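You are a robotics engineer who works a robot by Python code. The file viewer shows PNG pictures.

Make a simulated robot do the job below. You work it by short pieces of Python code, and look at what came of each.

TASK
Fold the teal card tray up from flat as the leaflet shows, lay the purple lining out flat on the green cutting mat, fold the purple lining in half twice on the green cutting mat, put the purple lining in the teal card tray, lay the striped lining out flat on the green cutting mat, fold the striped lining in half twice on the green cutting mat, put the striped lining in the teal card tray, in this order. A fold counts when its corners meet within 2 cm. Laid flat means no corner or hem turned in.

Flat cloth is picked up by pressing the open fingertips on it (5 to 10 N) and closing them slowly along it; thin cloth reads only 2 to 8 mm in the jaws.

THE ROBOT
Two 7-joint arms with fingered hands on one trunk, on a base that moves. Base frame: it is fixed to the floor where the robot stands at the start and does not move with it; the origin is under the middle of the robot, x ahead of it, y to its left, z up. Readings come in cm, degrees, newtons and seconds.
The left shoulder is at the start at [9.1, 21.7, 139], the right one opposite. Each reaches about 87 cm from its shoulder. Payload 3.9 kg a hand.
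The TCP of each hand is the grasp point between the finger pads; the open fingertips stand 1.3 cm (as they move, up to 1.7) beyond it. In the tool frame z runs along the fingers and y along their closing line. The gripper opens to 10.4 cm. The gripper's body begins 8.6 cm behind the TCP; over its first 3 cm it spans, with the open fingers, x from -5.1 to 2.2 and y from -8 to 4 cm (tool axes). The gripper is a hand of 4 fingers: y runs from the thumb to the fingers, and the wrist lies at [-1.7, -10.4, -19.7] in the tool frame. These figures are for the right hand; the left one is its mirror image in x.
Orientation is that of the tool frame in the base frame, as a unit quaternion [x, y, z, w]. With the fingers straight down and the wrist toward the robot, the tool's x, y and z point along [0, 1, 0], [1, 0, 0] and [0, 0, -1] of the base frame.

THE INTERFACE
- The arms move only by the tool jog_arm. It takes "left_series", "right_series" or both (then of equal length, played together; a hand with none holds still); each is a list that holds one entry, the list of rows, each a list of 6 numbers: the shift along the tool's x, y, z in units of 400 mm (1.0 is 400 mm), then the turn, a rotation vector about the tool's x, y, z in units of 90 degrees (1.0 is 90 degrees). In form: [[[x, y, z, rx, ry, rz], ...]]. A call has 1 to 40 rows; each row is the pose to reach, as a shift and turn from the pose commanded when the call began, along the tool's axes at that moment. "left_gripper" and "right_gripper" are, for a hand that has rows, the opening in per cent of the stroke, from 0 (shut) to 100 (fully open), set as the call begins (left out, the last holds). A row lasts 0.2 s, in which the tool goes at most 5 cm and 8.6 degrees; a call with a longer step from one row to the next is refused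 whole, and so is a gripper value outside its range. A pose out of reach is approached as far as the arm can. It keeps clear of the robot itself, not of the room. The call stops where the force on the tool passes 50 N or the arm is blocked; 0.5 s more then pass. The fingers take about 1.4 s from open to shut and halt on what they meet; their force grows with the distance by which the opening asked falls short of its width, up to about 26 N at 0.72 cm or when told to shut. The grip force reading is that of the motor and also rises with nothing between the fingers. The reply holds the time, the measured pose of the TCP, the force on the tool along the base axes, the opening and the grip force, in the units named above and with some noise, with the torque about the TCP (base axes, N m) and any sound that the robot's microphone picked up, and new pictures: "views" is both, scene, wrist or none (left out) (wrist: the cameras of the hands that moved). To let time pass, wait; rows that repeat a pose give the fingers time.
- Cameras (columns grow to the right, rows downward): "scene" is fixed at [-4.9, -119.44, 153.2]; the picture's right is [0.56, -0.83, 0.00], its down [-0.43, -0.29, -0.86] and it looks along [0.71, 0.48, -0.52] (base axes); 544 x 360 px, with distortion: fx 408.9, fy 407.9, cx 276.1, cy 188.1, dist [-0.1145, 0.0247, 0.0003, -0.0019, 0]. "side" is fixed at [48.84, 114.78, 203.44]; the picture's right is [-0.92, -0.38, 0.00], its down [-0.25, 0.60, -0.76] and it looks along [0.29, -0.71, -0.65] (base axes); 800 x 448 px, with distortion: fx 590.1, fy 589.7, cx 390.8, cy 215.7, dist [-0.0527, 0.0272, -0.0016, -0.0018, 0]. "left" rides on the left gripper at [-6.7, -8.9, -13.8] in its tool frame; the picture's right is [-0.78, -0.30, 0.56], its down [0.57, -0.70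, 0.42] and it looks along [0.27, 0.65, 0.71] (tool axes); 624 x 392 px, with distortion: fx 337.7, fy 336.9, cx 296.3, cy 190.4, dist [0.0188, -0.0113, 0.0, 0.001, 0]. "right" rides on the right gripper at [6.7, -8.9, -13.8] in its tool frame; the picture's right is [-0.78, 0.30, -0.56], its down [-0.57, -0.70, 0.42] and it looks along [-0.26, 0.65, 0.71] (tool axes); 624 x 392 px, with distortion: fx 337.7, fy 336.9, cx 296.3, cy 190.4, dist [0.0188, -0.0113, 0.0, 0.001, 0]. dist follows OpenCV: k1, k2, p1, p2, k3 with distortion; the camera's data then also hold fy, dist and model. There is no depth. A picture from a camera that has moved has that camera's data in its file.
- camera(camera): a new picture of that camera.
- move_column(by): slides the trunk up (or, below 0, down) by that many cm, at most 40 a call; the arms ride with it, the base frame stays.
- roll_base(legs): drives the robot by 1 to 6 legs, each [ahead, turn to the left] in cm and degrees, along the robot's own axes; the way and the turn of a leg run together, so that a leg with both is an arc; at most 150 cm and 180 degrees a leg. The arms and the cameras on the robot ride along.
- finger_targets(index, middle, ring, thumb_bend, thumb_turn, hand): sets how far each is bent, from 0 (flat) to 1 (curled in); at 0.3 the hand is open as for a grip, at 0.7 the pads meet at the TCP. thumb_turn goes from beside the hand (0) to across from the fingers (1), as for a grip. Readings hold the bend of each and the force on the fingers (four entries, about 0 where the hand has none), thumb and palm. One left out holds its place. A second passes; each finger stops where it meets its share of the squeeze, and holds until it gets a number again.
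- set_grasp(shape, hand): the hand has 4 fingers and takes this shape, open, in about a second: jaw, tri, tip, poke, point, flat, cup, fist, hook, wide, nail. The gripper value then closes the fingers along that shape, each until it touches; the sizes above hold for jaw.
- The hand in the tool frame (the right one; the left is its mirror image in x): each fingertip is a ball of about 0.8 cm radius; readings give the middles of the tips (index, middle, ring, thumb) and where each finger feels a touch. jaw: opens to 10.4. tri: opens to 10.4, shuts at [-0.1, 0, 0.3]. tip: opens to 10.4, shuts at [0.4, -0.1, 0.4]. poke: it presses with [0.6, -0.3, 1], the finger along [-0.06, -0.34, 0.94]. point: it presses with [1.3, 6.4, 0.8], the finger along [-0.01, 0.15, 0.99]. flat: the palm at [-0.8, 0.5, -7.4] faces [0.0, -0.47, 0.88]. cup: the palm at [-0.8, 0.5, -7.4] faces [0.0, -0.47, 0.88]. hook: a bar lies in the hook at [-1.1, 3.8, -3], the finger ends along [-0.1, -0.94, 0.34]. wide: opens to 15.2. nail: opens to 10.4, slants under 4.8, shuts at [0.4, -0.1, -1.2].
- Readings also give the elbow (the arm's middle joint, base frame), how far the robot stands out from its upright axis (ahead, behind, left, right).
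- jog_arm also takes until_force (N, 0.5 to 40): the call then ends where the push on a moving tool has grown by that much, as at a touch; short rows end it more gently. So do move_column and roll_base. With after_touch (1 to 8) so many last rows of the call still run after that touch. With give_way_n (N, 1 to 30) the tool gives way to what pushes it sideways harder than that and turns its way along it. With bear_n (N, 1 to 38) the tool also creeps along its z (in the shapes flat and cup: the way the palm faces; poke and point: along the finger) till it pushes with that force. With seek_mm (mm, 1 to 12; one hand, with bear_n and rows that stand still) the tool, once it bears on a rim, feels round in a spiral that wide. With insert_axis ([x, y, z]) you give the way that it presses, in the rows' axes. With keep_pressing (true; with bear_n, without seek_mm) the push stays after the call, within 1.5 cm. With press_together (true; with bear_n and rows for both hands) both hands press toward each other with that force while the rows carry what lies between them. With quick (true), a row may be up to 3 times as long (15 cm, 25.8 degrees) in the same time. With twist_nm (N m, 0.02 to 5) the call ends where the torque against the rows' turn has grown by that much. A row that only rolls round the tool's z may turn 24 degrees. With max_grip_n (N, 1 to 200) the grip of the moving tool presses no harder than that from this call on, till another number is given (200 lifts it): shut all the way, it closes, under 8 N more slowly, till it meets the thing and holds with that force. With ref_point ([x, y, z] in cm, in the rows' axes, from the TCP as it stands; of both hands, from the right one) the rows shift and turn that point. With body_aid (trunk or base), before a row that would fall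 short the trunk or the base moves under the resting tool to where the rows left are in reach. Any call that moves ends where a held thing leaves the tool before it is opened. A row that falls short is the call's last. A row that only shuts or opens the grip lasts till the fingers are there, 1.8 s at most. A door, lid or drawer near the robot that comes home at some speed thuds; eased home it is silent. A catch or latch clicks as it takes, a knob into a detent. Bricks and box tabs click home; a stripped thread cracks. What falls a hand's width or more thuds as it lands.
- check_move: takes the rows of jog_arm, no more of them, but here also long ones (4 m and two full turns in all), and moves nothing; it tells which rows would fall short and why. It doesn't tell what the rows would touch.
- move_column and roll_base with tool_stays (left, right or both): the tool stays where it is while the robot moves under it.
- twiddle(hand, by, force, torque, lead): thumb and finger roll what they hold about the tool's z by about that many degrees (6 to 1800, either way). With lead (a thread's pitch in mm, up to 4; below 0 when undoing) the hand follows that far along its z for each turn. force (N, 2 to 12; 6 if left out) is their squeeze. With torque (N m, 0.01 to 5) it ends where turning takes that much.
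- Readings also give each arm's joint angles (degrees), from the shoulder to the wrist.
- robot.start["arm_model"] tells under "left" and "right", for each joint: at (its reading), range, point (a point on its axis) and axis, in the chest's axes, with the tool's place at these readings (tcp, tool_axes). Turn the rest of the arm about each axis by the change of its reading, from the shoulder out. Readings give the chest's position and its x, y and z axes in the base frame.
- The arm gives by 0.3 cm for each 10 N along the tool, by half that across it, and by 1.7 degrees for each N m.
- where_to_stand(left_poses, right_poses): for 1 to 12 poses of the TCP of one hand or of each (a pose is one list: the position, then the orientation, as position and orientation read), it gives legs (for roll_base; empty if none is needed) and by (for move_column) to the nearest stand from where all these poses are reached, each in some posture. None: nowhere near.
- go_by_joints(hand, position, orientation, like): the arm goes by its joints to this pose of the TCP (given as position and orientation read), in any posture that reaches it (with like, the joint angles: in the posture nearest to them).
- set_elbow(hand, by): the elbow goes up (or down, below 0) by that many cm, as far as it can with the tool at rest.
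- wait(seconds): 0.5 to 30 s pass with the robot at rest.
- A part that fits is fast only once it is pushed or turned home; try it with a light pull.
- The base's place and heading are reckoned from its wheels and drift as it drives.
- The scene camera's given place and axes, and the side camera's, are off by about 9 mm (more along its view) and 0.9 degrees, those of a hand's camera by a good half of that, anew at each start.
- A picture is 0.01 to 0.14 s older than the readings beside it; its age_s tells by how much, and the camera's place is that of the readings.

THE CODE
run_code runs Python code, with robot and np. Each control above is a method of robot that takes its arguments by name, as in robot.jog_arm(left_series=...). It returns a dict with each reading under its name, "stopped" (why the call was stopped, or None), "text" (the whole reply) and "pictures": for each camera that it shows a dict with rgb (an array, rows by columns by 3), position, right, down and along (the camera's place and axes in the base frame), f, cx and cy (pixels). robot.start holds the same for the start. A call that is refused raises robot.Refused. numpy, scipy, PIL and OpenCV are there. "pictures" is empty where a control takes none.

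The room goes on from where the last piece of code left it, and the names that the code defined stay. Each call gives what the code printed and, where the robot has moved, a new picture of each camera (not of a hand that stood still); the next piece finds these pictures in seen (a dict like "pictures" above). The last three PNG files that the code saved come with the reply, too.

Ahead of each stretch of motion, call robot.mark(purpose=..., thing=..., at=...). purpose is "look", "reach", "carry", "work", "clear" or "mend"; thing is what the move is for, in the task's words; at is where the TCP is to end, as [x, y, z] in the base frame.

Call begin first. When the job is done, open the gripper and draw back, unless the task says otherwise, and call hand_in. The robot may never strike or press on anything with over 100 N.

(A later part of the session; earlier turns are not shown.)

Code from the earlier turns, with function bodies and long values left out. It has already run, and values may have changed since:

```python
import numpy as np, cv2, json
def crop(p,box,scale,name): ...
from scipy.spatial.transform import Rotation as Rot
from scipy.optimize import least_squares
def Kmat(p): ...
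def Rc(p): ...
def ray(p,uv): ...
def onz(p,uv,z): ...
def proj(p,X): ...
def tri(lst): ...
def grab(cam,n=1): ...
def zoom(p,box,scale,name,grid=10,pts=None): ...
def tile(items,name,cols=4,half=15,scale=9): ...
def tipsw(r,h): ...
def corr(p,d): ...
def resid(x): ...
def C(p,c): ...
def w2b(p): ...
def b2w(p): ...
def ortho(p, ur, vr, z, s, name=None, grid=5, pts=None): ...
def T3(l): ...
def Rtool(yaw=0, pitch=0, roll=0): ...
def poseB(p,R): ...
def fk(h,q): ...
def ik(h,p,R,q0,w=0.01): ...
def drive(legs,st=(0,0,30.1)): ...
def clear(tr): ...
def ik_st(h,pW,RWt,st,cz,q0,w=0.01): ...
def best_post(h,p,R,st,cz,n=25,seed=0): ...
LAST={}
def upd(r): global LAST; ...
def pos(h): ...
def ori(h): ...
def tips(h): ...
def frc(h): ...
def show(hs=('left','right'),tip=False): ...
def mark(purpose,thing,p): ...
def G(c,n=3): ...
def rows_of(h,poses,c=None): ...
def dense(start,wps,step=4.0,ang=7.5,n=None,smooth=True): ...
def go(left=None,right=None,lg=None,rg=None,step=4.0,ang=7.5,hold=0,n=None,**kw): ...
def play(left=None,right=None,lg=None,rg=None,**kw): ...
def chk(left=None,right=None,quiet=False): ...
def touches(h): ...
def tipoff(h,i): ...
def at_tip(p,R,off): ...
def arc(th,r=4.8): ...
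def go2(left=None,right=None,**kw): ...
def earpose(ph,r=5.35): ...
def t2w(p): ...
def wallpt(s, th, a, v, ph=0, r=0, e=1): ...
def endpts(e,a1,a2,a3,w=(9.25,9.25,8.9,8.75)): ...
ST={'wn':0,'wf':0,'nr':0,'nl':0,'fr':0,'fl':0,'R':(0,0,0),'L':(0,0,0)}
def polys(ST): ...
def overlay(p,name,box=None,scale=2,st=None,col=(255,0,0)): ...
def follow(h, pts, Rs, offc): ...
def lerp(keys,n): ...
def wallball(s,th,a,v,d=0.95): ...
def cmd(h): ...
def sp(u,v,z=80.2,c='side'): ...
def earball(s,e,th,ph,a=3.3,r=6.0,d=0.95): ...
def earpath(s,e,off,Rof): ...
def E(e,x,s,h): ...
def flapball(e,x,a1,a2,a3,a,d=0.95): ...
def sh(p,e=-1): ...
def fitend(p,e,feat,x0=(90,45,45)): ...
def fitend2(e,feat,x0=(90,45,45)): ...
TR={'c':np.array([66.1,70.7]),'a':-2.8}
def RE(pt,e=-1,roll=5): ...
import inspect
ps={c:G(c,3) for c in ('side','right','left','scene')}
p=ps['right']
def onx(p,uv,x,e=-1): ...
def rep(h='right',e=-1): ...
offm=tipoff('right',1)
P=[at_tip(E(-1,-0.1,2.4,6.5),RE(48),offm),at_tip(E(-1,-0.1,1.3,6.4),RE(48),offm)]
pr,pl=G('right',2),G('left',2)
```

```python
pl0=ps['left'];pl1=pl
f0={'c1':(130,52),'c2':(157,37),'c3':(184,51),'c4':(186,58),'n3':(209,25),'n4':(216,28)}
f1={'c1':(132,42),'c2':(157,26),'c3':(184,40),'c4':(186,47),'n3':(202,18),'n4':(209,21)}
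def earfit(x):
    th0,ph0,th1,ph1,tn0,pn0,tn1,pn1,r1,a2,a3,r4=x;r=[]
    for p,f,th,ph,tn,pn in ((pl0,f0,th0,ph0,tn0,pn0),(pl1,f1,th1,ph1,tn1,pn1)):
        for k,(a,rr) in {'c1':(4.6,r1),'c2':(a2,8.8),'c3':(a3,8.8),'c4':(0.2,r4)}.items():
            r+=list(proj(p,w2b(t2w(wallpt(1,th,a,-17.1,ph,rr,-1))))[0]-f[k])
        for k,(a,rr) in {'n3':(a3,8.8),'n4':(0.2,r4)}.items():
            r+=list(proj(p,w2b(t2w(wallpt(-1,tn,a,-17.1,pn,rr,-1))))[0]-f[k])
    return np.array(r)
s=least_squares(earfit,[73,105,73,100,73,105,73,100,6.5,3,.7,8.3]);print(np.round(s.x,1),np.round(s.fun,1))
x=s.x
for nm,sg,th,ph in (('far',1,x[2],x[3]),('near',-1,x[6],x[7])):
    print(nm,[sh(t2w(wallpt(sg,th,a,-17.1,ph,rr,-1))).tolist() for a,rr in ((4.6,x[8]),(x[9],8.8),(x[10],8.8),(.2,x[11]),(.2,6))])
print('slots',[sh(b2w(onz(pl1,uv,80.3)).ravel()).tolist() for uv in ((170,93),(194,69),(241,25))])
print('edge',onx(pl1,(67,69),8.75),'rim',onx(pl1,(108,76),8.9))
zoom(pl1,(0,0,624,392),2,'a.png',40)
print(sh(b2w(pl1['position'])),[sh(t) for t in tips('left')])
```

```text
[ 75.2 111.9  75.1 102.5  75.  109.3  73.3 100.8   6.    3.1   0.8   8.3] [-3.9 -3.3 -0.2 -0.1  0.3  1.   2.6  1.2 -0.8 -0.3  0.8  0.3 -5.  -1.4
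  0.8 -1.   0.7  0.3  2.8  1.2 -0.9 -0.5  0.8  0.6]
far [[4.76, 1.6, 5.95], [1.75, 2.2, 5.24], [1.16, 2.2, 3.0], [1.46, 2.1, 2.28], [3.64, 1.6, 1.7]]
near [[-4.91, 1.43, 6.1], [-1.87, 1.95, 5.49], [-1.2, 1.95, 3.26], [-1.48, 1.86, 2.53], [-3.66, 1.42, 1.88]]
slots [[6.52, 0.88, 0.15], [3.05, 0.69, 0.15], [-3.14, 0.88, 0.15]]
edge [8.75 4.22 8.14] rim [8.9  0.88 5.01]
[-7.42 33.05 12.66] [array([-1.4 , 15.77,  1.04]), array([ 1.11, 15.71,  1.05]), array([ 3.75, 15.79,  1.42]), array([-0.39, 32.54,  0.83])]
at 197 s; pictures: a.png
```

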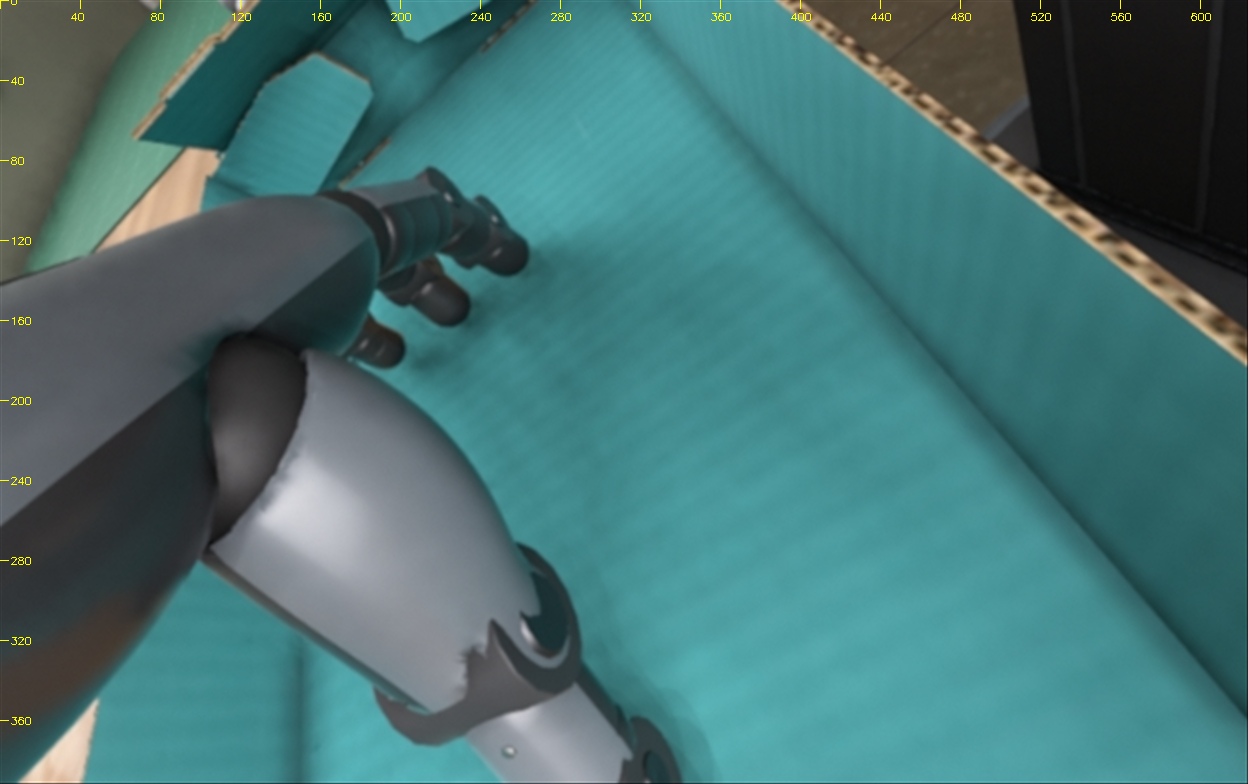

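```python
mark('mend','teal card tray',E(-1,-1.1,12.5,-0.5))
upd(robot.finger_targets(index=0.02,middle=0.09,ring=0.02,hand='left'));rep('left');rep('right')
print(LAST['left_fingertips'], np.round(ori('left').as_matrix(),3))
```

```text
t 198.4 None F(x,s,h) [-1.7  3.4 17.6] ff [0.0, 11.8, 0.1, 0.0, 6.3, 0.0] bend [0.02, 0.12, 0.07, 0.0, 0.96]
   idx [-1.45 14.96  2.01] None
   mid [ 1.17 15.3   0.8 ] [-0.04 -0.33 -0.55]
   rng [ 3.9  15.4   1.62] None
   thb [-0.38 32.67  0.83] [ 0.08 -0.02 -0.49]
t 198.4 None F(x,s,h) [ 0.5 -0.5  2.8] ff [0.0, 3.0, 0.1, 0.1, 0.1, 0.0] bend [0.29, 0.29, 0.28, 0.73, 0.99]
   idx [-2.02  0.65  6.64] None
   mid [0.19 1.17 6.37] [ 0.41  0.82 -0.16]
   rng [2.6  0.97 6.84] None
   thb [-1.55 -3.74  1.64] None
[[-1.58, 9.27, -2.18], [1.04, 8.98, -0.95], [3.78, 8.97, -1.74], [-0.03, -8.43, -1.38]] [[ 1.    -0.021  0.01 ]
 [-0.021 -1.    -0.022]
 [ 0.01   0.022 -1.   ]]
at 199 s; pictures: scene, left, side
```

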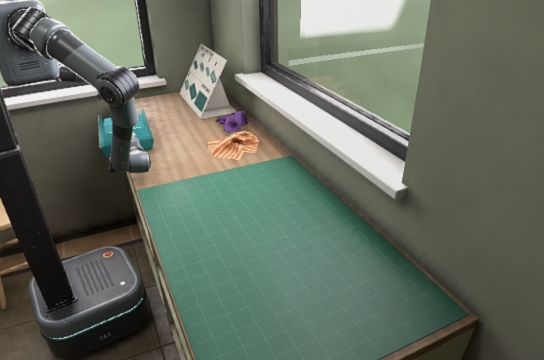

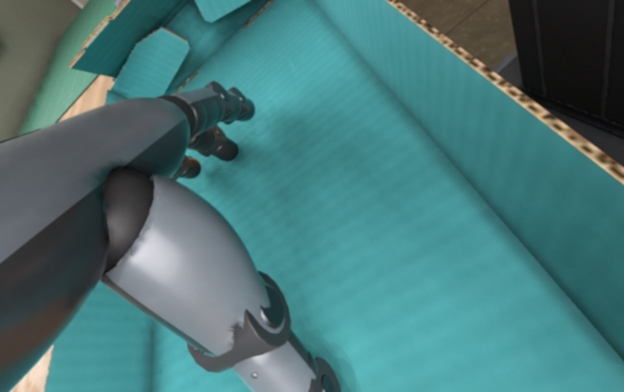

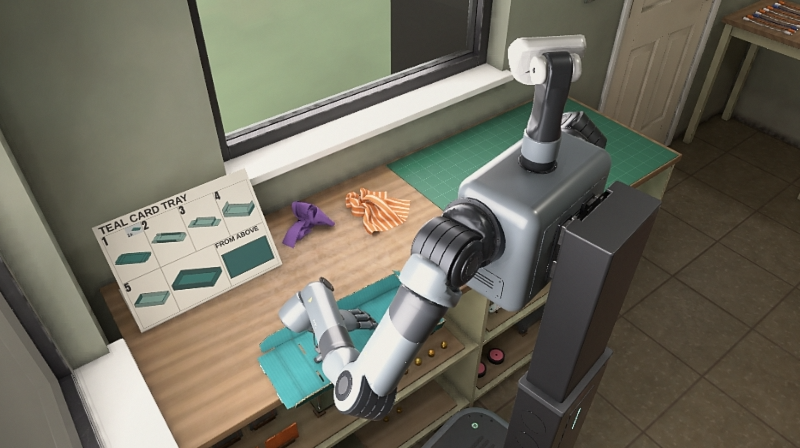

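```python
RL=lambda pt,dy=0: Rtool(-90+TR['a']+dy,pt,0)
oi=np.array([-1.58,9.27,-2.18])
p0,R0=cmd('left');print(p0,R0.as_matrix().round(3))
P=[(pos('left')+[0,0,1.0],RL(2)),at_tip(E(-1,-2.6,10,3.9),RL(4),oi),at_tip(E(-1,-2.6,4.0,3.5),RL(4),oi)]
mark('reach','teal card tray',P[-1][0])
go2(left=P,step=2.2,ang=4);rep('left');rep('right');print(LAST['left_fingertips'])
pl=G('left',2);zoom(pl,(0,0,400,260),3,'a.png',20)
```

```text
[66.35442267 77.45931866 79.26076248] [[ 1.    -0.022  0.007]
 [-0.022 -1.    -0.003]
 [ 0.007  0.003 -1.   ]]
  > stopped in row 3 (left hand): the held thing left the tool; the commanded pose is now the measured one
t 200.0 stopped in row 3 (left hand): the held thing left the tool; the commanded pose is now the measured one F(x,s,h) [-1.2  0.3 -0.3] ff [0.1, 0.0, 0.0, 0.0, 0.1, 0.0] bend [0.02, 0.1, 0.02, 0.0, 0.96]
   idx [-2.01 13.65  2.96] None
   mid [ 0.57 13.65  1.66] None
   rng [ 3.43 13.41  2.9 ] None
   thb [-0.54 30.93  1.21] None
t 200.0 stopped in row 3 (left hand): the held thing left the tool; the commanded pose is now the measured one F(x,s,h) [0.5 0.7 0. ] ff [0.1, 0.2, 0.1, 0.0, 0.0, 0.0] bend [0.29, 0.29, 0.28, 0.73, 0.99]
   idx [-1.97  0.74  6.6 ] None
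   mid [0.21 1.05 6.58] None
   rng [2.65 1.06 6.78] None
   thb [-1.52 -3.69  1.63] None
[[-1.58, 9.27, -2.18], [1.0, 9.23, -0.89], [3.86, 9.54, -2.13], [0.01, -8.06, -1.21]]
at 200 s; pictures: scene, left, side, a.png
```

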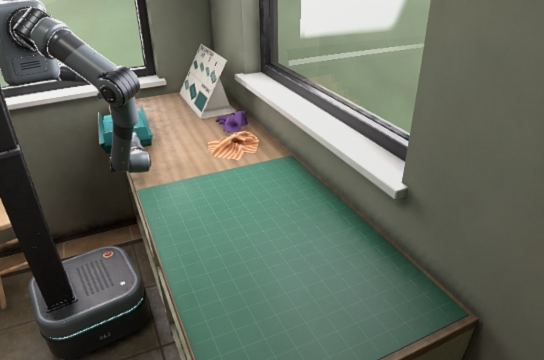

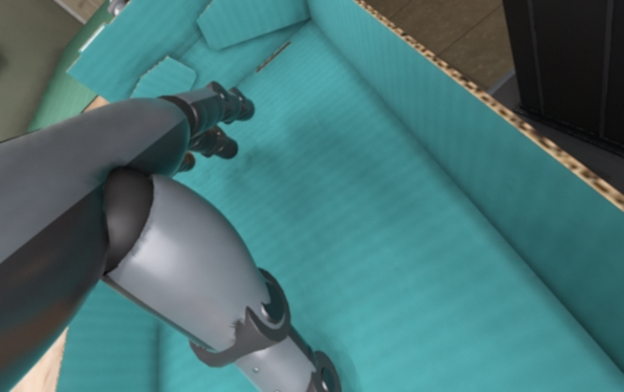

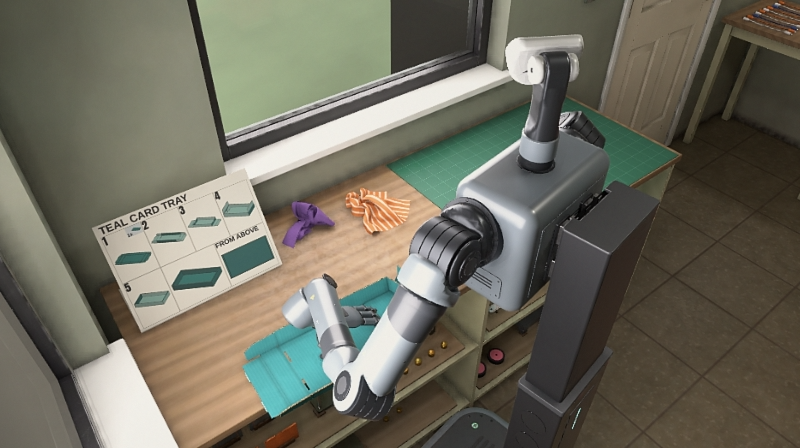

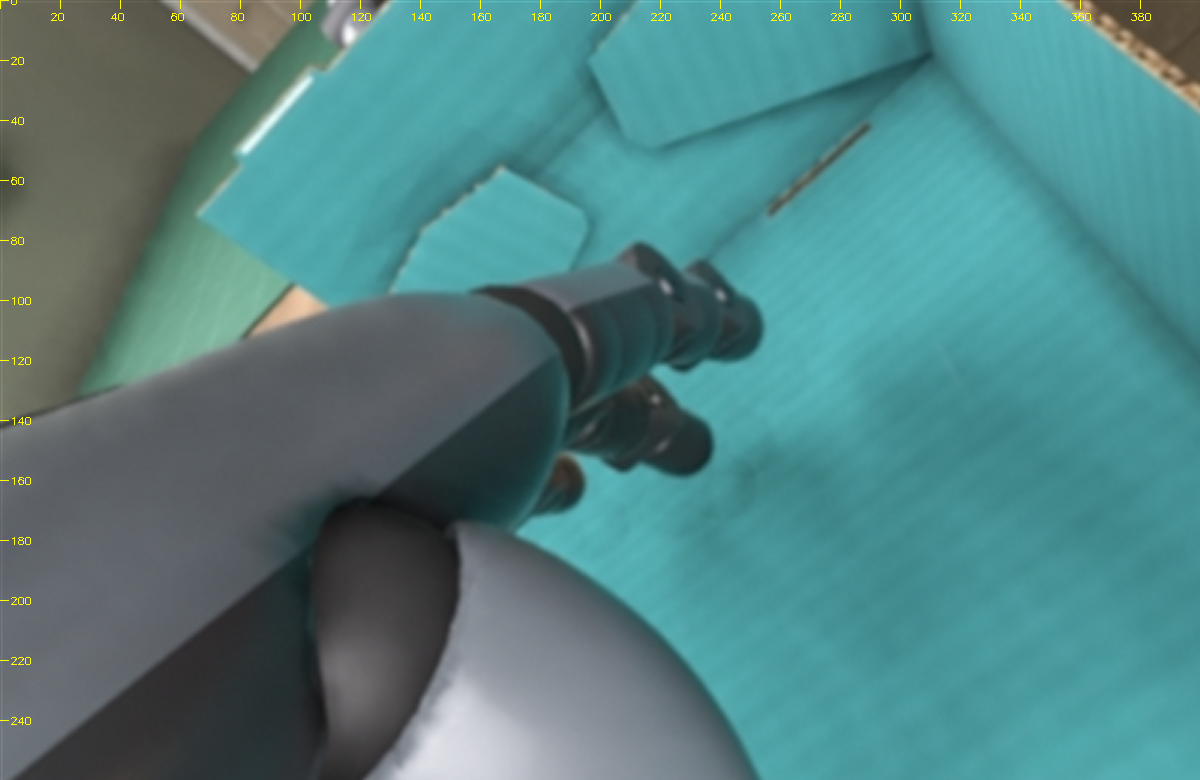

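```python
pr=G('right',2);psd=G('side',3)
zoom(pr,(0,0,624,392),2,'a.png',40)
zoom(psd,(230,250,450,430),5,'b.png',10)
for uv in ((310,18),(256,71),(289,42)): print(sh(b2w(onz(pl,uv,80.3)).ravel()))
```

```text
[-8.89  4.26  0.15]
[-2.84  4.95  0.15]
[-6.45  4.97  0.15]
at 200 s; pictures: a.png, b.png
```

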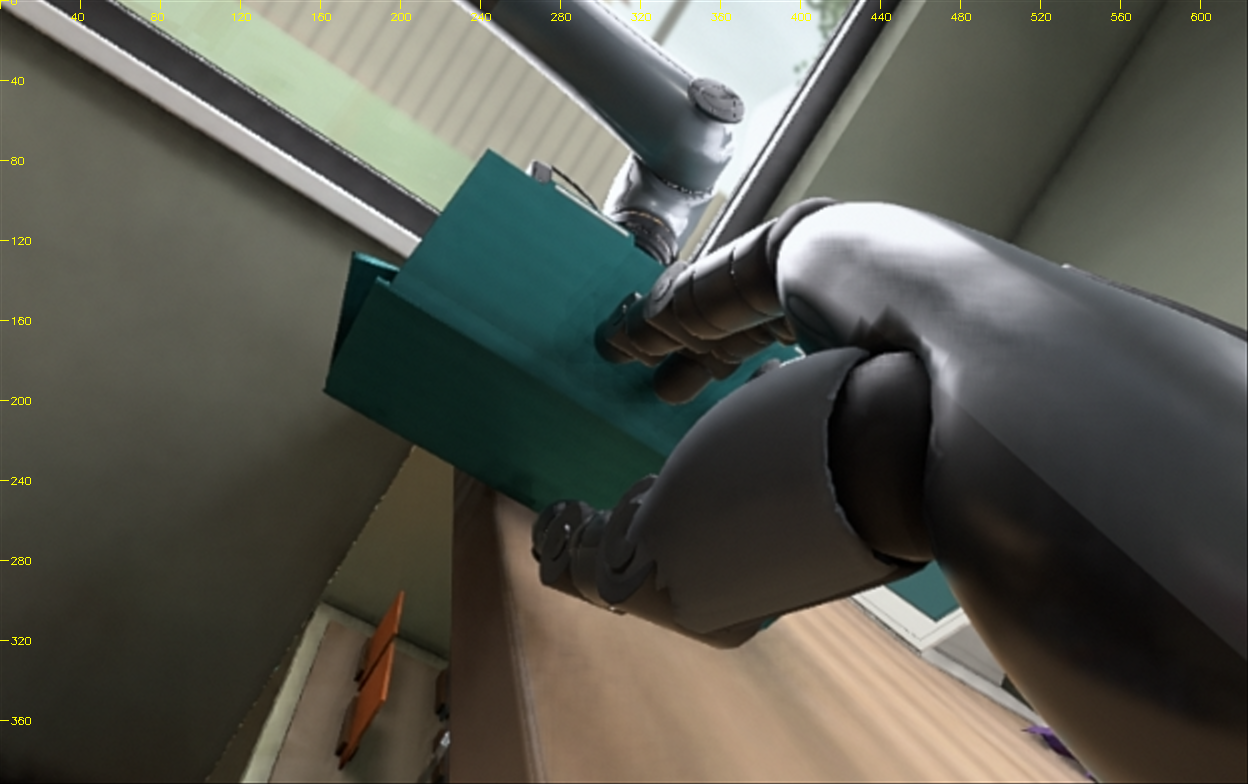

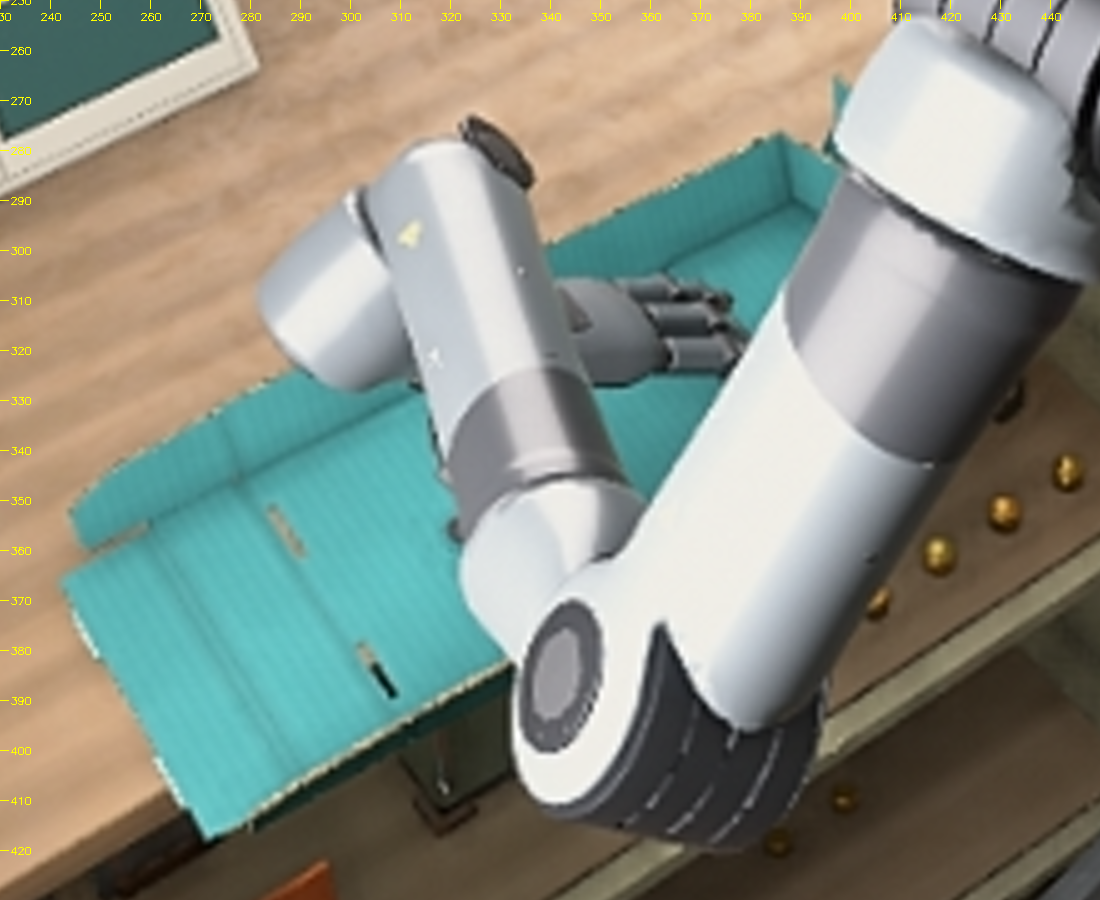

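```python
def fittray(feat,x0=None):
    old=dict(TR)
    def f(x):
        TR['c']=np.array(x[:2]);TR['a']=x[2];r=[]
        for p,q,uv,w in feat: r+=list(w*(proj(p,w2b(t2w(q)))[0]-uv))
        return np.array(r)
    s=least_squares(f,x0 or [*old['c'],old['a']]);TR.update(old)
    return np.round(s.x,2),np.round(s.fun,1)
feat=[(pl,(-9.1,-17.25,.15),(310,18),.4),(pl,(-3.1,-16.6,.15),(256,71),.4),(pl,(-6.5,-16.6,.15),(289,42),.4),
      (pr,(-9.3,-17.5,-.1),(161.5,195),.4),
      (psd,(9.1,-17.25,.15),(388,291),1),(psd,(9.1,17.25,.15),(277.5,347),1),(psd,(6.5,16.6,.15),(284,351.5),1),(psd,(3.1,16.6,.15),(290,360.5),1),(psd,(-3.1,16.6,.15),(302,379),1),(psd,(-6.5,16.6,.15),(308.5,389),1),
      (psd,(8.75,27.6,.15),(242,366),1),(psd,(-8.75,27.6,.15),(271,417.5),1)]
x,r=fittray(feat);print(x,r)
TR['c']=np.array(x[:2]);TR['a']=x[2]
print(fitend2(-1,[(pr,(1,0),np.array([189,138.5])),(pr,(3,0),np.array([244,74.5])),(pl,(3,1),np.array([66,71.]))],(55,15,15)))
rep('left');rep('right')
ST.update(wn=74,wf=74,nr=75,fr=75,R=(57,14,14));overlay(pl,'a.png',(0,0,400,260),3);overlay(psd,'b.png',(230,250,450,430),5)
```

```text
[66.28 75.09 -2.19] [ 0.5  0.1  0.6  0.1 -0.1  0.6 -0.2 -1.   0.3 -2.  -0.3 -1.   0.1  0.2
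  0.3  0.4  0.2 -0.7  0.4 -0.7 -1.7  0.2  0.6  1.1]
(array([57.6, 18.8, 20.5]), array([ 0.6,  1.3, -1.4, -1.6, -0.5,  0.9, -0.2]), array([-8.75, -2.24,  9.38]))
t 200.0 stopped in row 3 (left hand): the held thing left the tool; the commanded pose is now the measured one F(x,s,h) [-1.2  0.3 -0.3] ff [0.1, 0.0, 0.0, 0.0, 0.1, 0.0] bend [0.02, 0.1, 0.02, 0.0, 0.96]
   idx [-2.06  9.28  2.96] None
   mid [0.51 9.25 1.66] None
   rng [3.38 8.98 2.9 ] None
   thb [-0.41 26.54  1.21] None
t 200.0 stopped in row 3 (left hand): the held thing left the tool; the commanded pose is now the measured one F(x,s,h) [0.5 0.7 0. ] ff [0.1, 0.2, 0.1, 0.0, 0.0, 0.0] bend [0.29, 0.29, 0.28, 0.73, 0.99]
   idx [-2.16 -3.63  6.6 ] None
   mid [ 0.02 -3.35  6.58] None
   rng [ 2.46 -3.36  6.78] None
   thb [-1.76 -8.07  1.63] None
at 200 s; pictures: a.png, b.png
```

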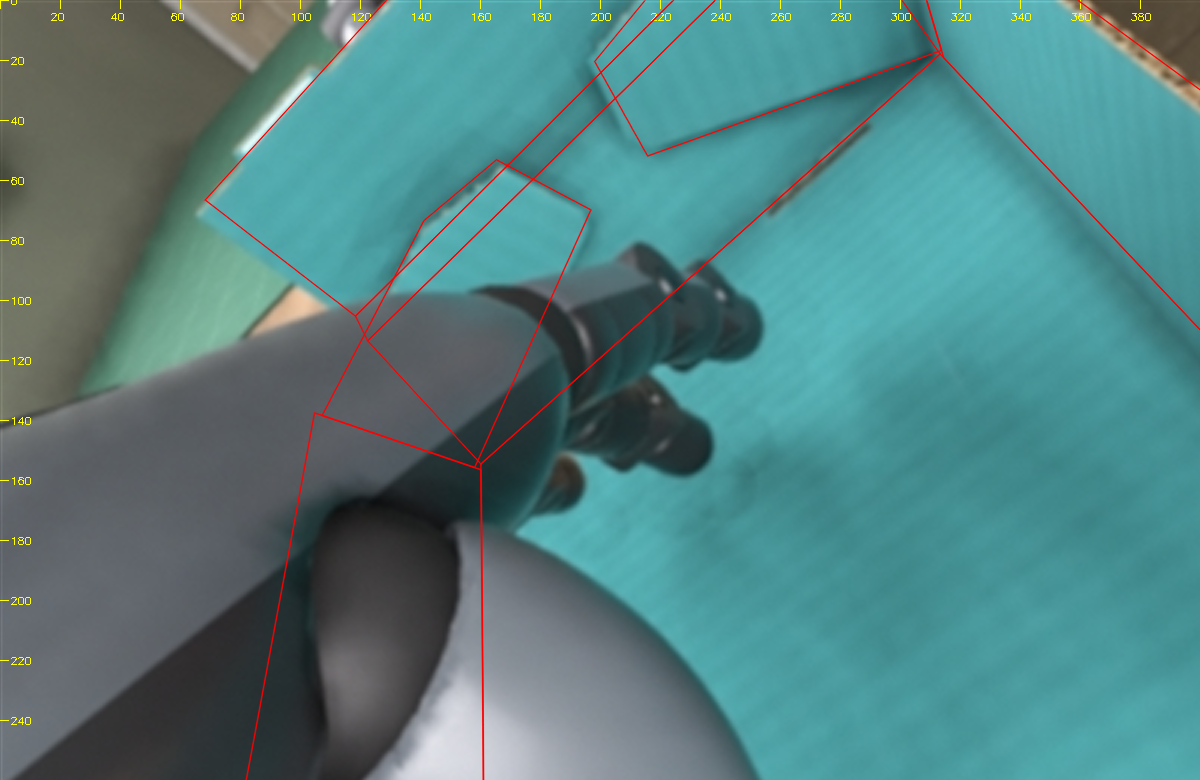

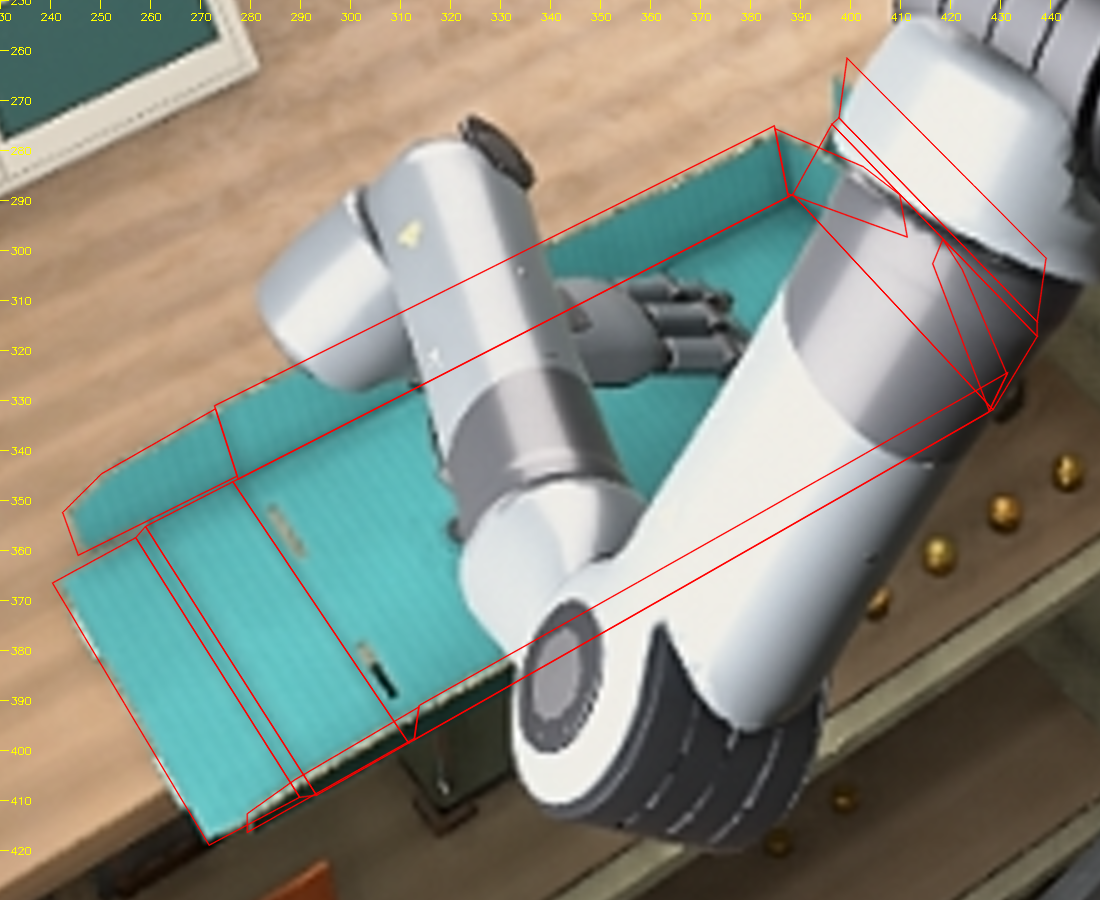

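```python
ot=np.array([0,-6.1,0.1])
RS=lambda pt,dy=0: Rtool(TR['a']+dy,pt,0)
pS=at_tip(E(-1,0.2,20,1.35),RS(15),ot)
p0=pos('left')
P=[(p0+[0,0,4.5],RL(6,12)),(pS[0]+[-1.5,0,4.6],RS(13,-30)),(pS[0]+[0.3,0,3.0],RS(15)),pS]
print(pS[0],chk(P,None,True))
for w in dense(cmd('left'),P): print(np.round(w[0],1),[sh(w[0]+w[1].apply(o)).tolist() for o in ((3.5,6.1,0),(-1.2,6,.3),ot)])
```

```text
[72.44118969 77.4562883  83.17538876] True
[65.9 76.1 83.1] [[3.76, 12.82, 3.49], [-0.92, 12.33, 3.18], [-1.19, 24.46, 2.41]]
[66.1 76.2 85.1] [[4.65, 13.48, 5.66], [0.08, 12.39, 5.34], [-1.71, 24.37, 4.22]]
[66.9 76.4 85.6] [[6.02, 14.39, 6.22], [1.63, 12.72, 5.87], [-1.66, 24.35, 4.53]]
[67.7 76.6 86. ] [[7.29, 15.37, 6.77], [3.15, 13.15, 6.41], [-1.58, 24.24, 4.84]]
[68.4 76.8 86.4] [[8.46, 16.42, 7.32], [4.65, 13.67, 6.94], [-1.45, 24.04, 5.15]]
[69.2 77.  86.8] [[9.52, 17.51, 7.85], [6.1, 14.29, 7.49], [-1.26, 23.76, 5.46]]
[70.  77.2 87.3] [[10.47, 18.63, 8.38], [7.49, 14.99, 8.03], [-0.99, 23.41, 5.77]]
[70.8 77.4 87.7] [[11.31, 19.76, 8.89], [8.82, 15.77, 8.57], [-0.64, 23.0, 6.09]]
[71.3 77.5 87.5] [[11.77, 20.72, 8.73], [9.82, 16.45, 8.41], [-0.47, 22.37, 5.8]]
[71.7 77.5 87.1] [[12.04, 21.62, 8.39], [10.67, 17.13, 8.06], [-0.28, 21.67, 5.35]]
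[72.2 77.5 86.7] [[12.21, 22.49, 8.04], [11.43, 17.86, 7.72], [0.01, 20.94, 4.91]]
[72.6 77.5 86.3] [[12.26, 23.32, 7.69], [12.09, 18.62, 7.37], [0.39, 20.19, 4.46]]
[72.4 77.5 83.2] [[11.96, 23.5, 4.6], [11.94, 18.8, 4.29], [0.2, 20.0, 1.35]]
at 200 s; pictures: scene, side
```

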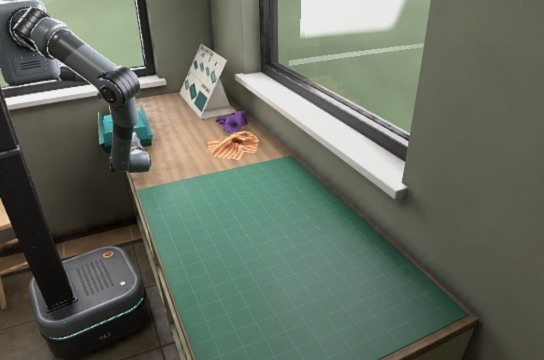

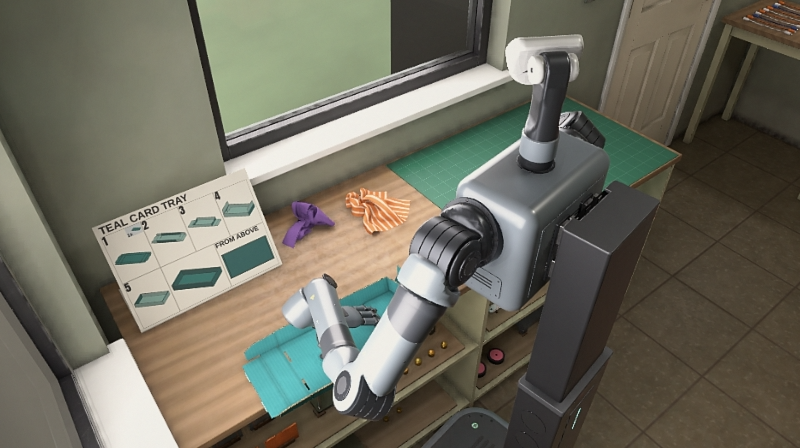

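```python
pS=at_tip(E(-1,0.2,20,1.5),RS(12.5),ot)
P=[(p0+[0,0,4.5],RL(6,12)),(pS[0]+[-1.2,0,4.6],RS(12,-30)),(pS[0]+[0.3,0,3.2],RS(12.5)),(pS[0]+[0.2,0,1.5],RS(12.5)),pS]
mark('reach','teal card tray',pS[0])
go2(left=P,lg=72,step=3.0);rep('left');print(LAST['left_shape'],LAST['left_opening'],LAST['left_fingertips'])
```

```text
t 203.4 None F(x,s,h) [-0.1  0.7  1.3] ff [1.2, 0.1, 0.0, 0.0, 0.1, 0.1] bend [0.3, 0.29, 0.28, 0.4, 0.97]
   idx [11.88 18.6   3.95] [-1.14  0.01  0.66]
   mid [12.36 21.01  4.23] None
   rng [12.26 23.3   4.44] None
   thb [-0.03 19.85  1.64] None
wide 10.81 [[-1.22, 5.82, 0.34], [1.18, 6.35, 0.16], [3.47, 6.3, -0.09], [0.04, -6.31, 0.02]]
at 203 s; pictures: scene, left, side
```

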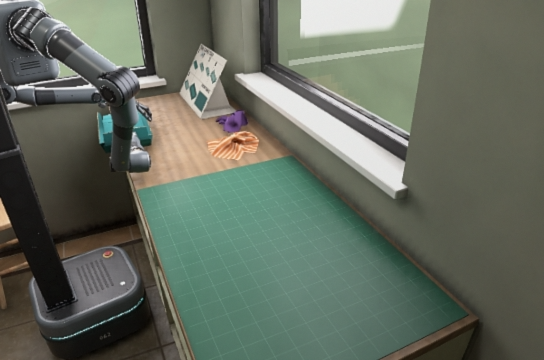

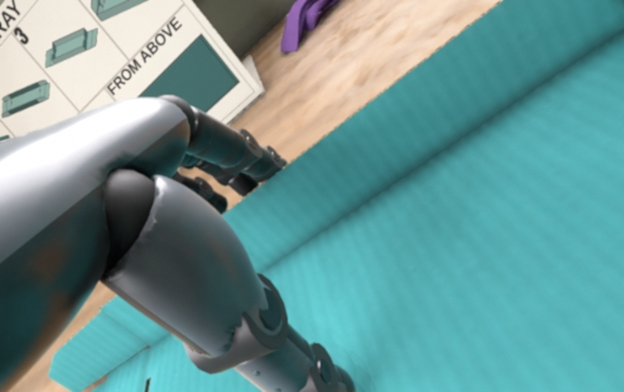

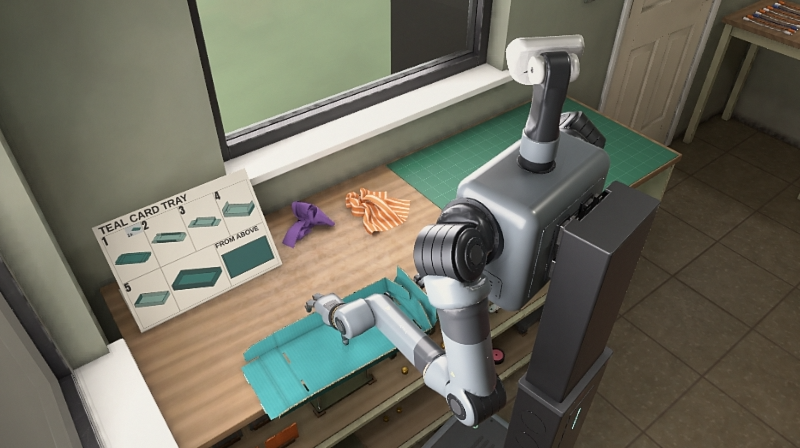

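```python
def down_axis(h): return ori(h).inv().apply([0,0,-1.]).round(4).tolist()
p1,R1=cmd('left')
mark('work','teal card tray',p1+[0,0,-1])
play(left=[(p1+[0.1,0,-0.45],R1)]+[(p1+[0.1,0,-0.7],R1)]*4,bear_n=20,insert_axis=down_axis('left'),keep_pressing=True);rep('left')
upd(robot.finger_targets(index=0.41,middle=0.42,ring=0.41,hand='left'));rep('left')
psd=G('side',3);pr=G('right',2);ST.update(wf=90,fr=88)
zoom(psd,(230,250,450,430),5,'b.png',10);overlay(psd,'a.png',(360,250,450,350),10)
```

```text
t 204.9 None F(x,s,h) [ 2.5 -0.6 19.2] ff [1.6, 0.1, 0.0, 0.1, 17.5, 0.0] bend [0.29, 0.29, 0.28, 0.39, 0.98]
   idx [12.59 18.44  3.28] [-1.43  0.04  1.12]
   mid [12.76 20.91  3.15] None
   rng [12.67 23.2   3.38] None
   thb [ 0.16 19.71  0.86] [-0.69 -0.36 -0.69]
t 205.8 None F(x,s,h) [ 1.1  0.1 19.2] ff [3.1, 0.0, 0.0, 0.1, 16.5, 0.1] bend [0.37, 0.42, 0.41, 0.36, 0.97]
   idx [11.37 18.65  2.65] [-1.31 -0.15  2.1 ]
   mid [10.76 20.85  2.61] None
   rng [10.95 23.13  3.04] None
   thb [ 0.08 19.78  0.84] [-0.63 -0.41 -0.71]
at 206 s; pictures: scene, left, side, b.png, a.png
```

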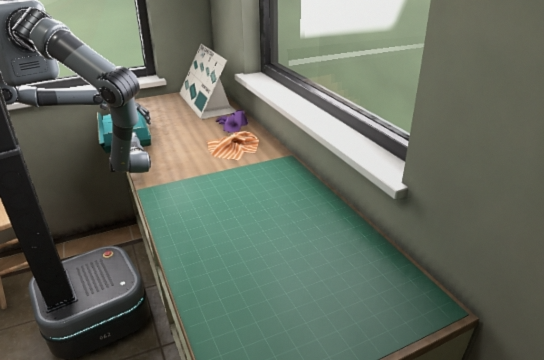

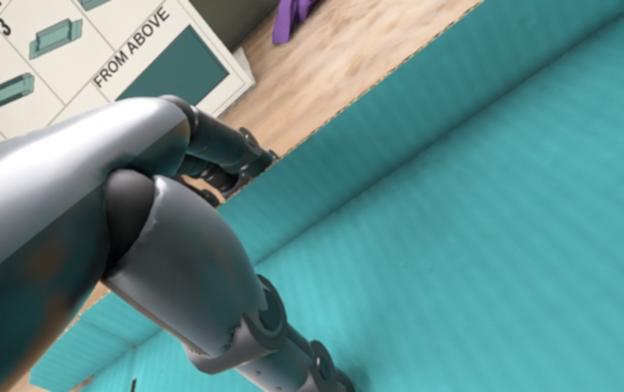

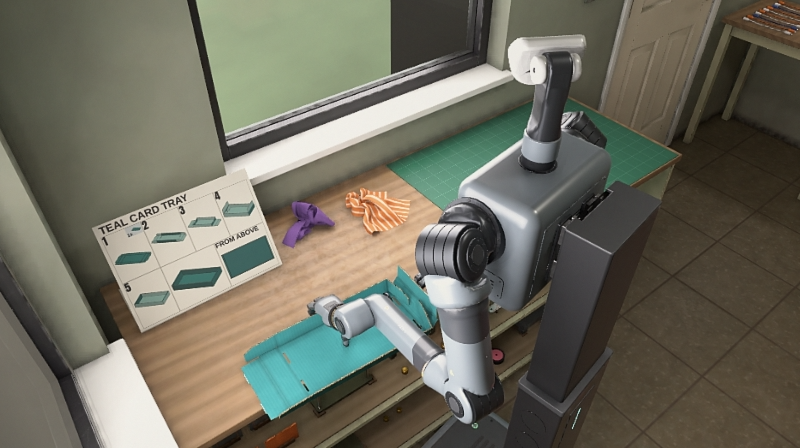

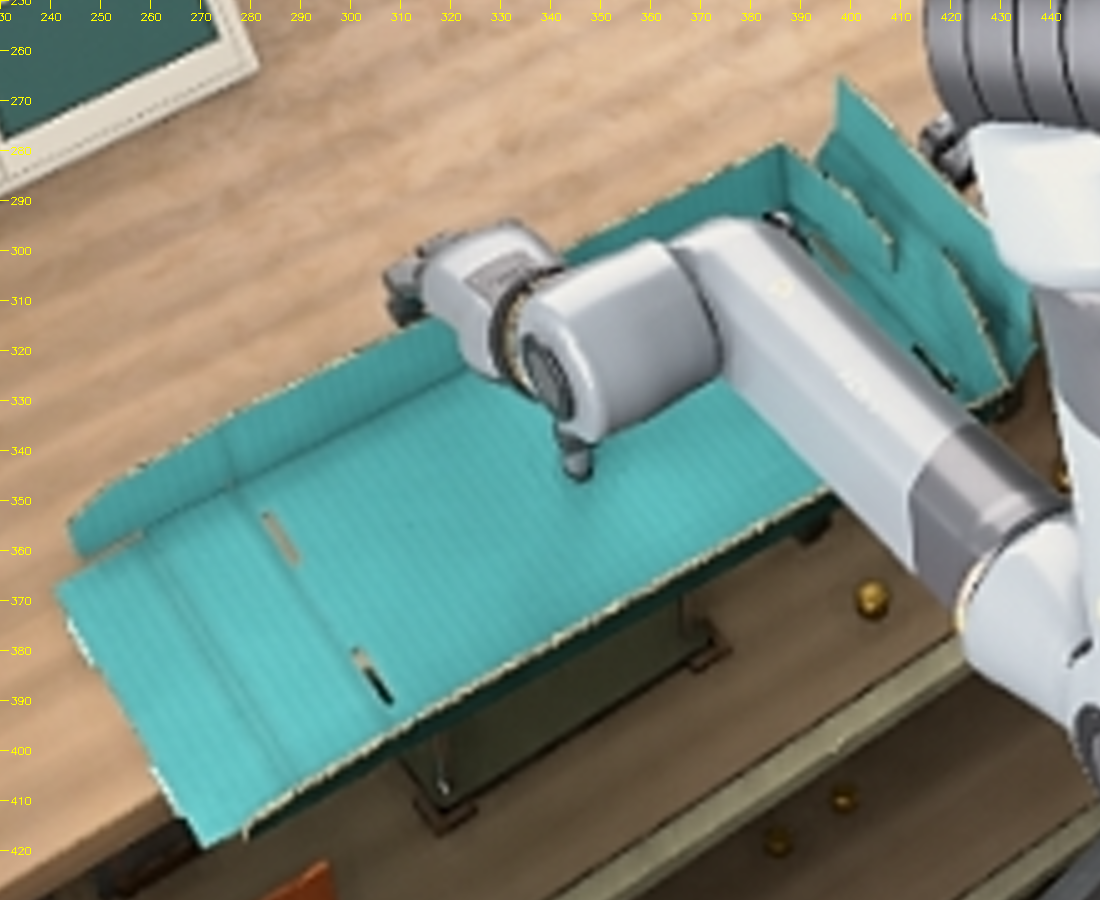

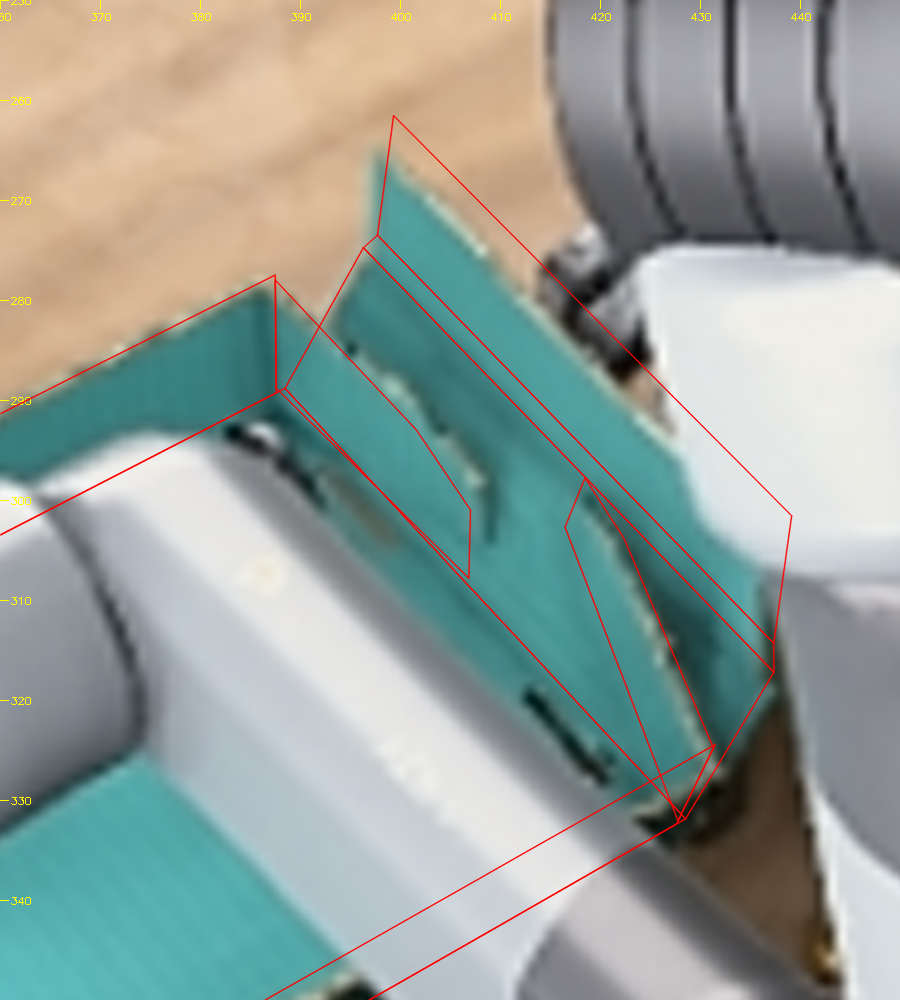

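```python
upd(robot.finger_targets(index=0.49,middle=0.485,ring=0.49,hand='left'));rep('left')
psd=G('side',4);pr=G('right',2);pl=G('left',2)
zoom(psd,(230,320,330,430),9,'b.png',10);zoom(psd,(360,250,450,350),10,'a.png',10);zoom(pl,(0,200,312,392),4,'c.png',20)
```

```text
t 207.2 None F(x,s,h) [ 1.1  0.2 19.3] ff [0.1, 0.2, 1.1, 0.0, 18.7, 0.0] bend [0.41, 0.48, 0.49, 0.36, 0.97]
   idx [11.05 18.55  2.44] None
   mid [10.15 20.77  2.28] None
   rng [10.03 23.03  2.79] [-0.72 -0.08 -0.02]
   thb [ 0.23 19.58  0.93] [-0.76 -0.24 -0.83]
at 207 s; pictures: scene, left, side, b.png, a.png, c.png
```

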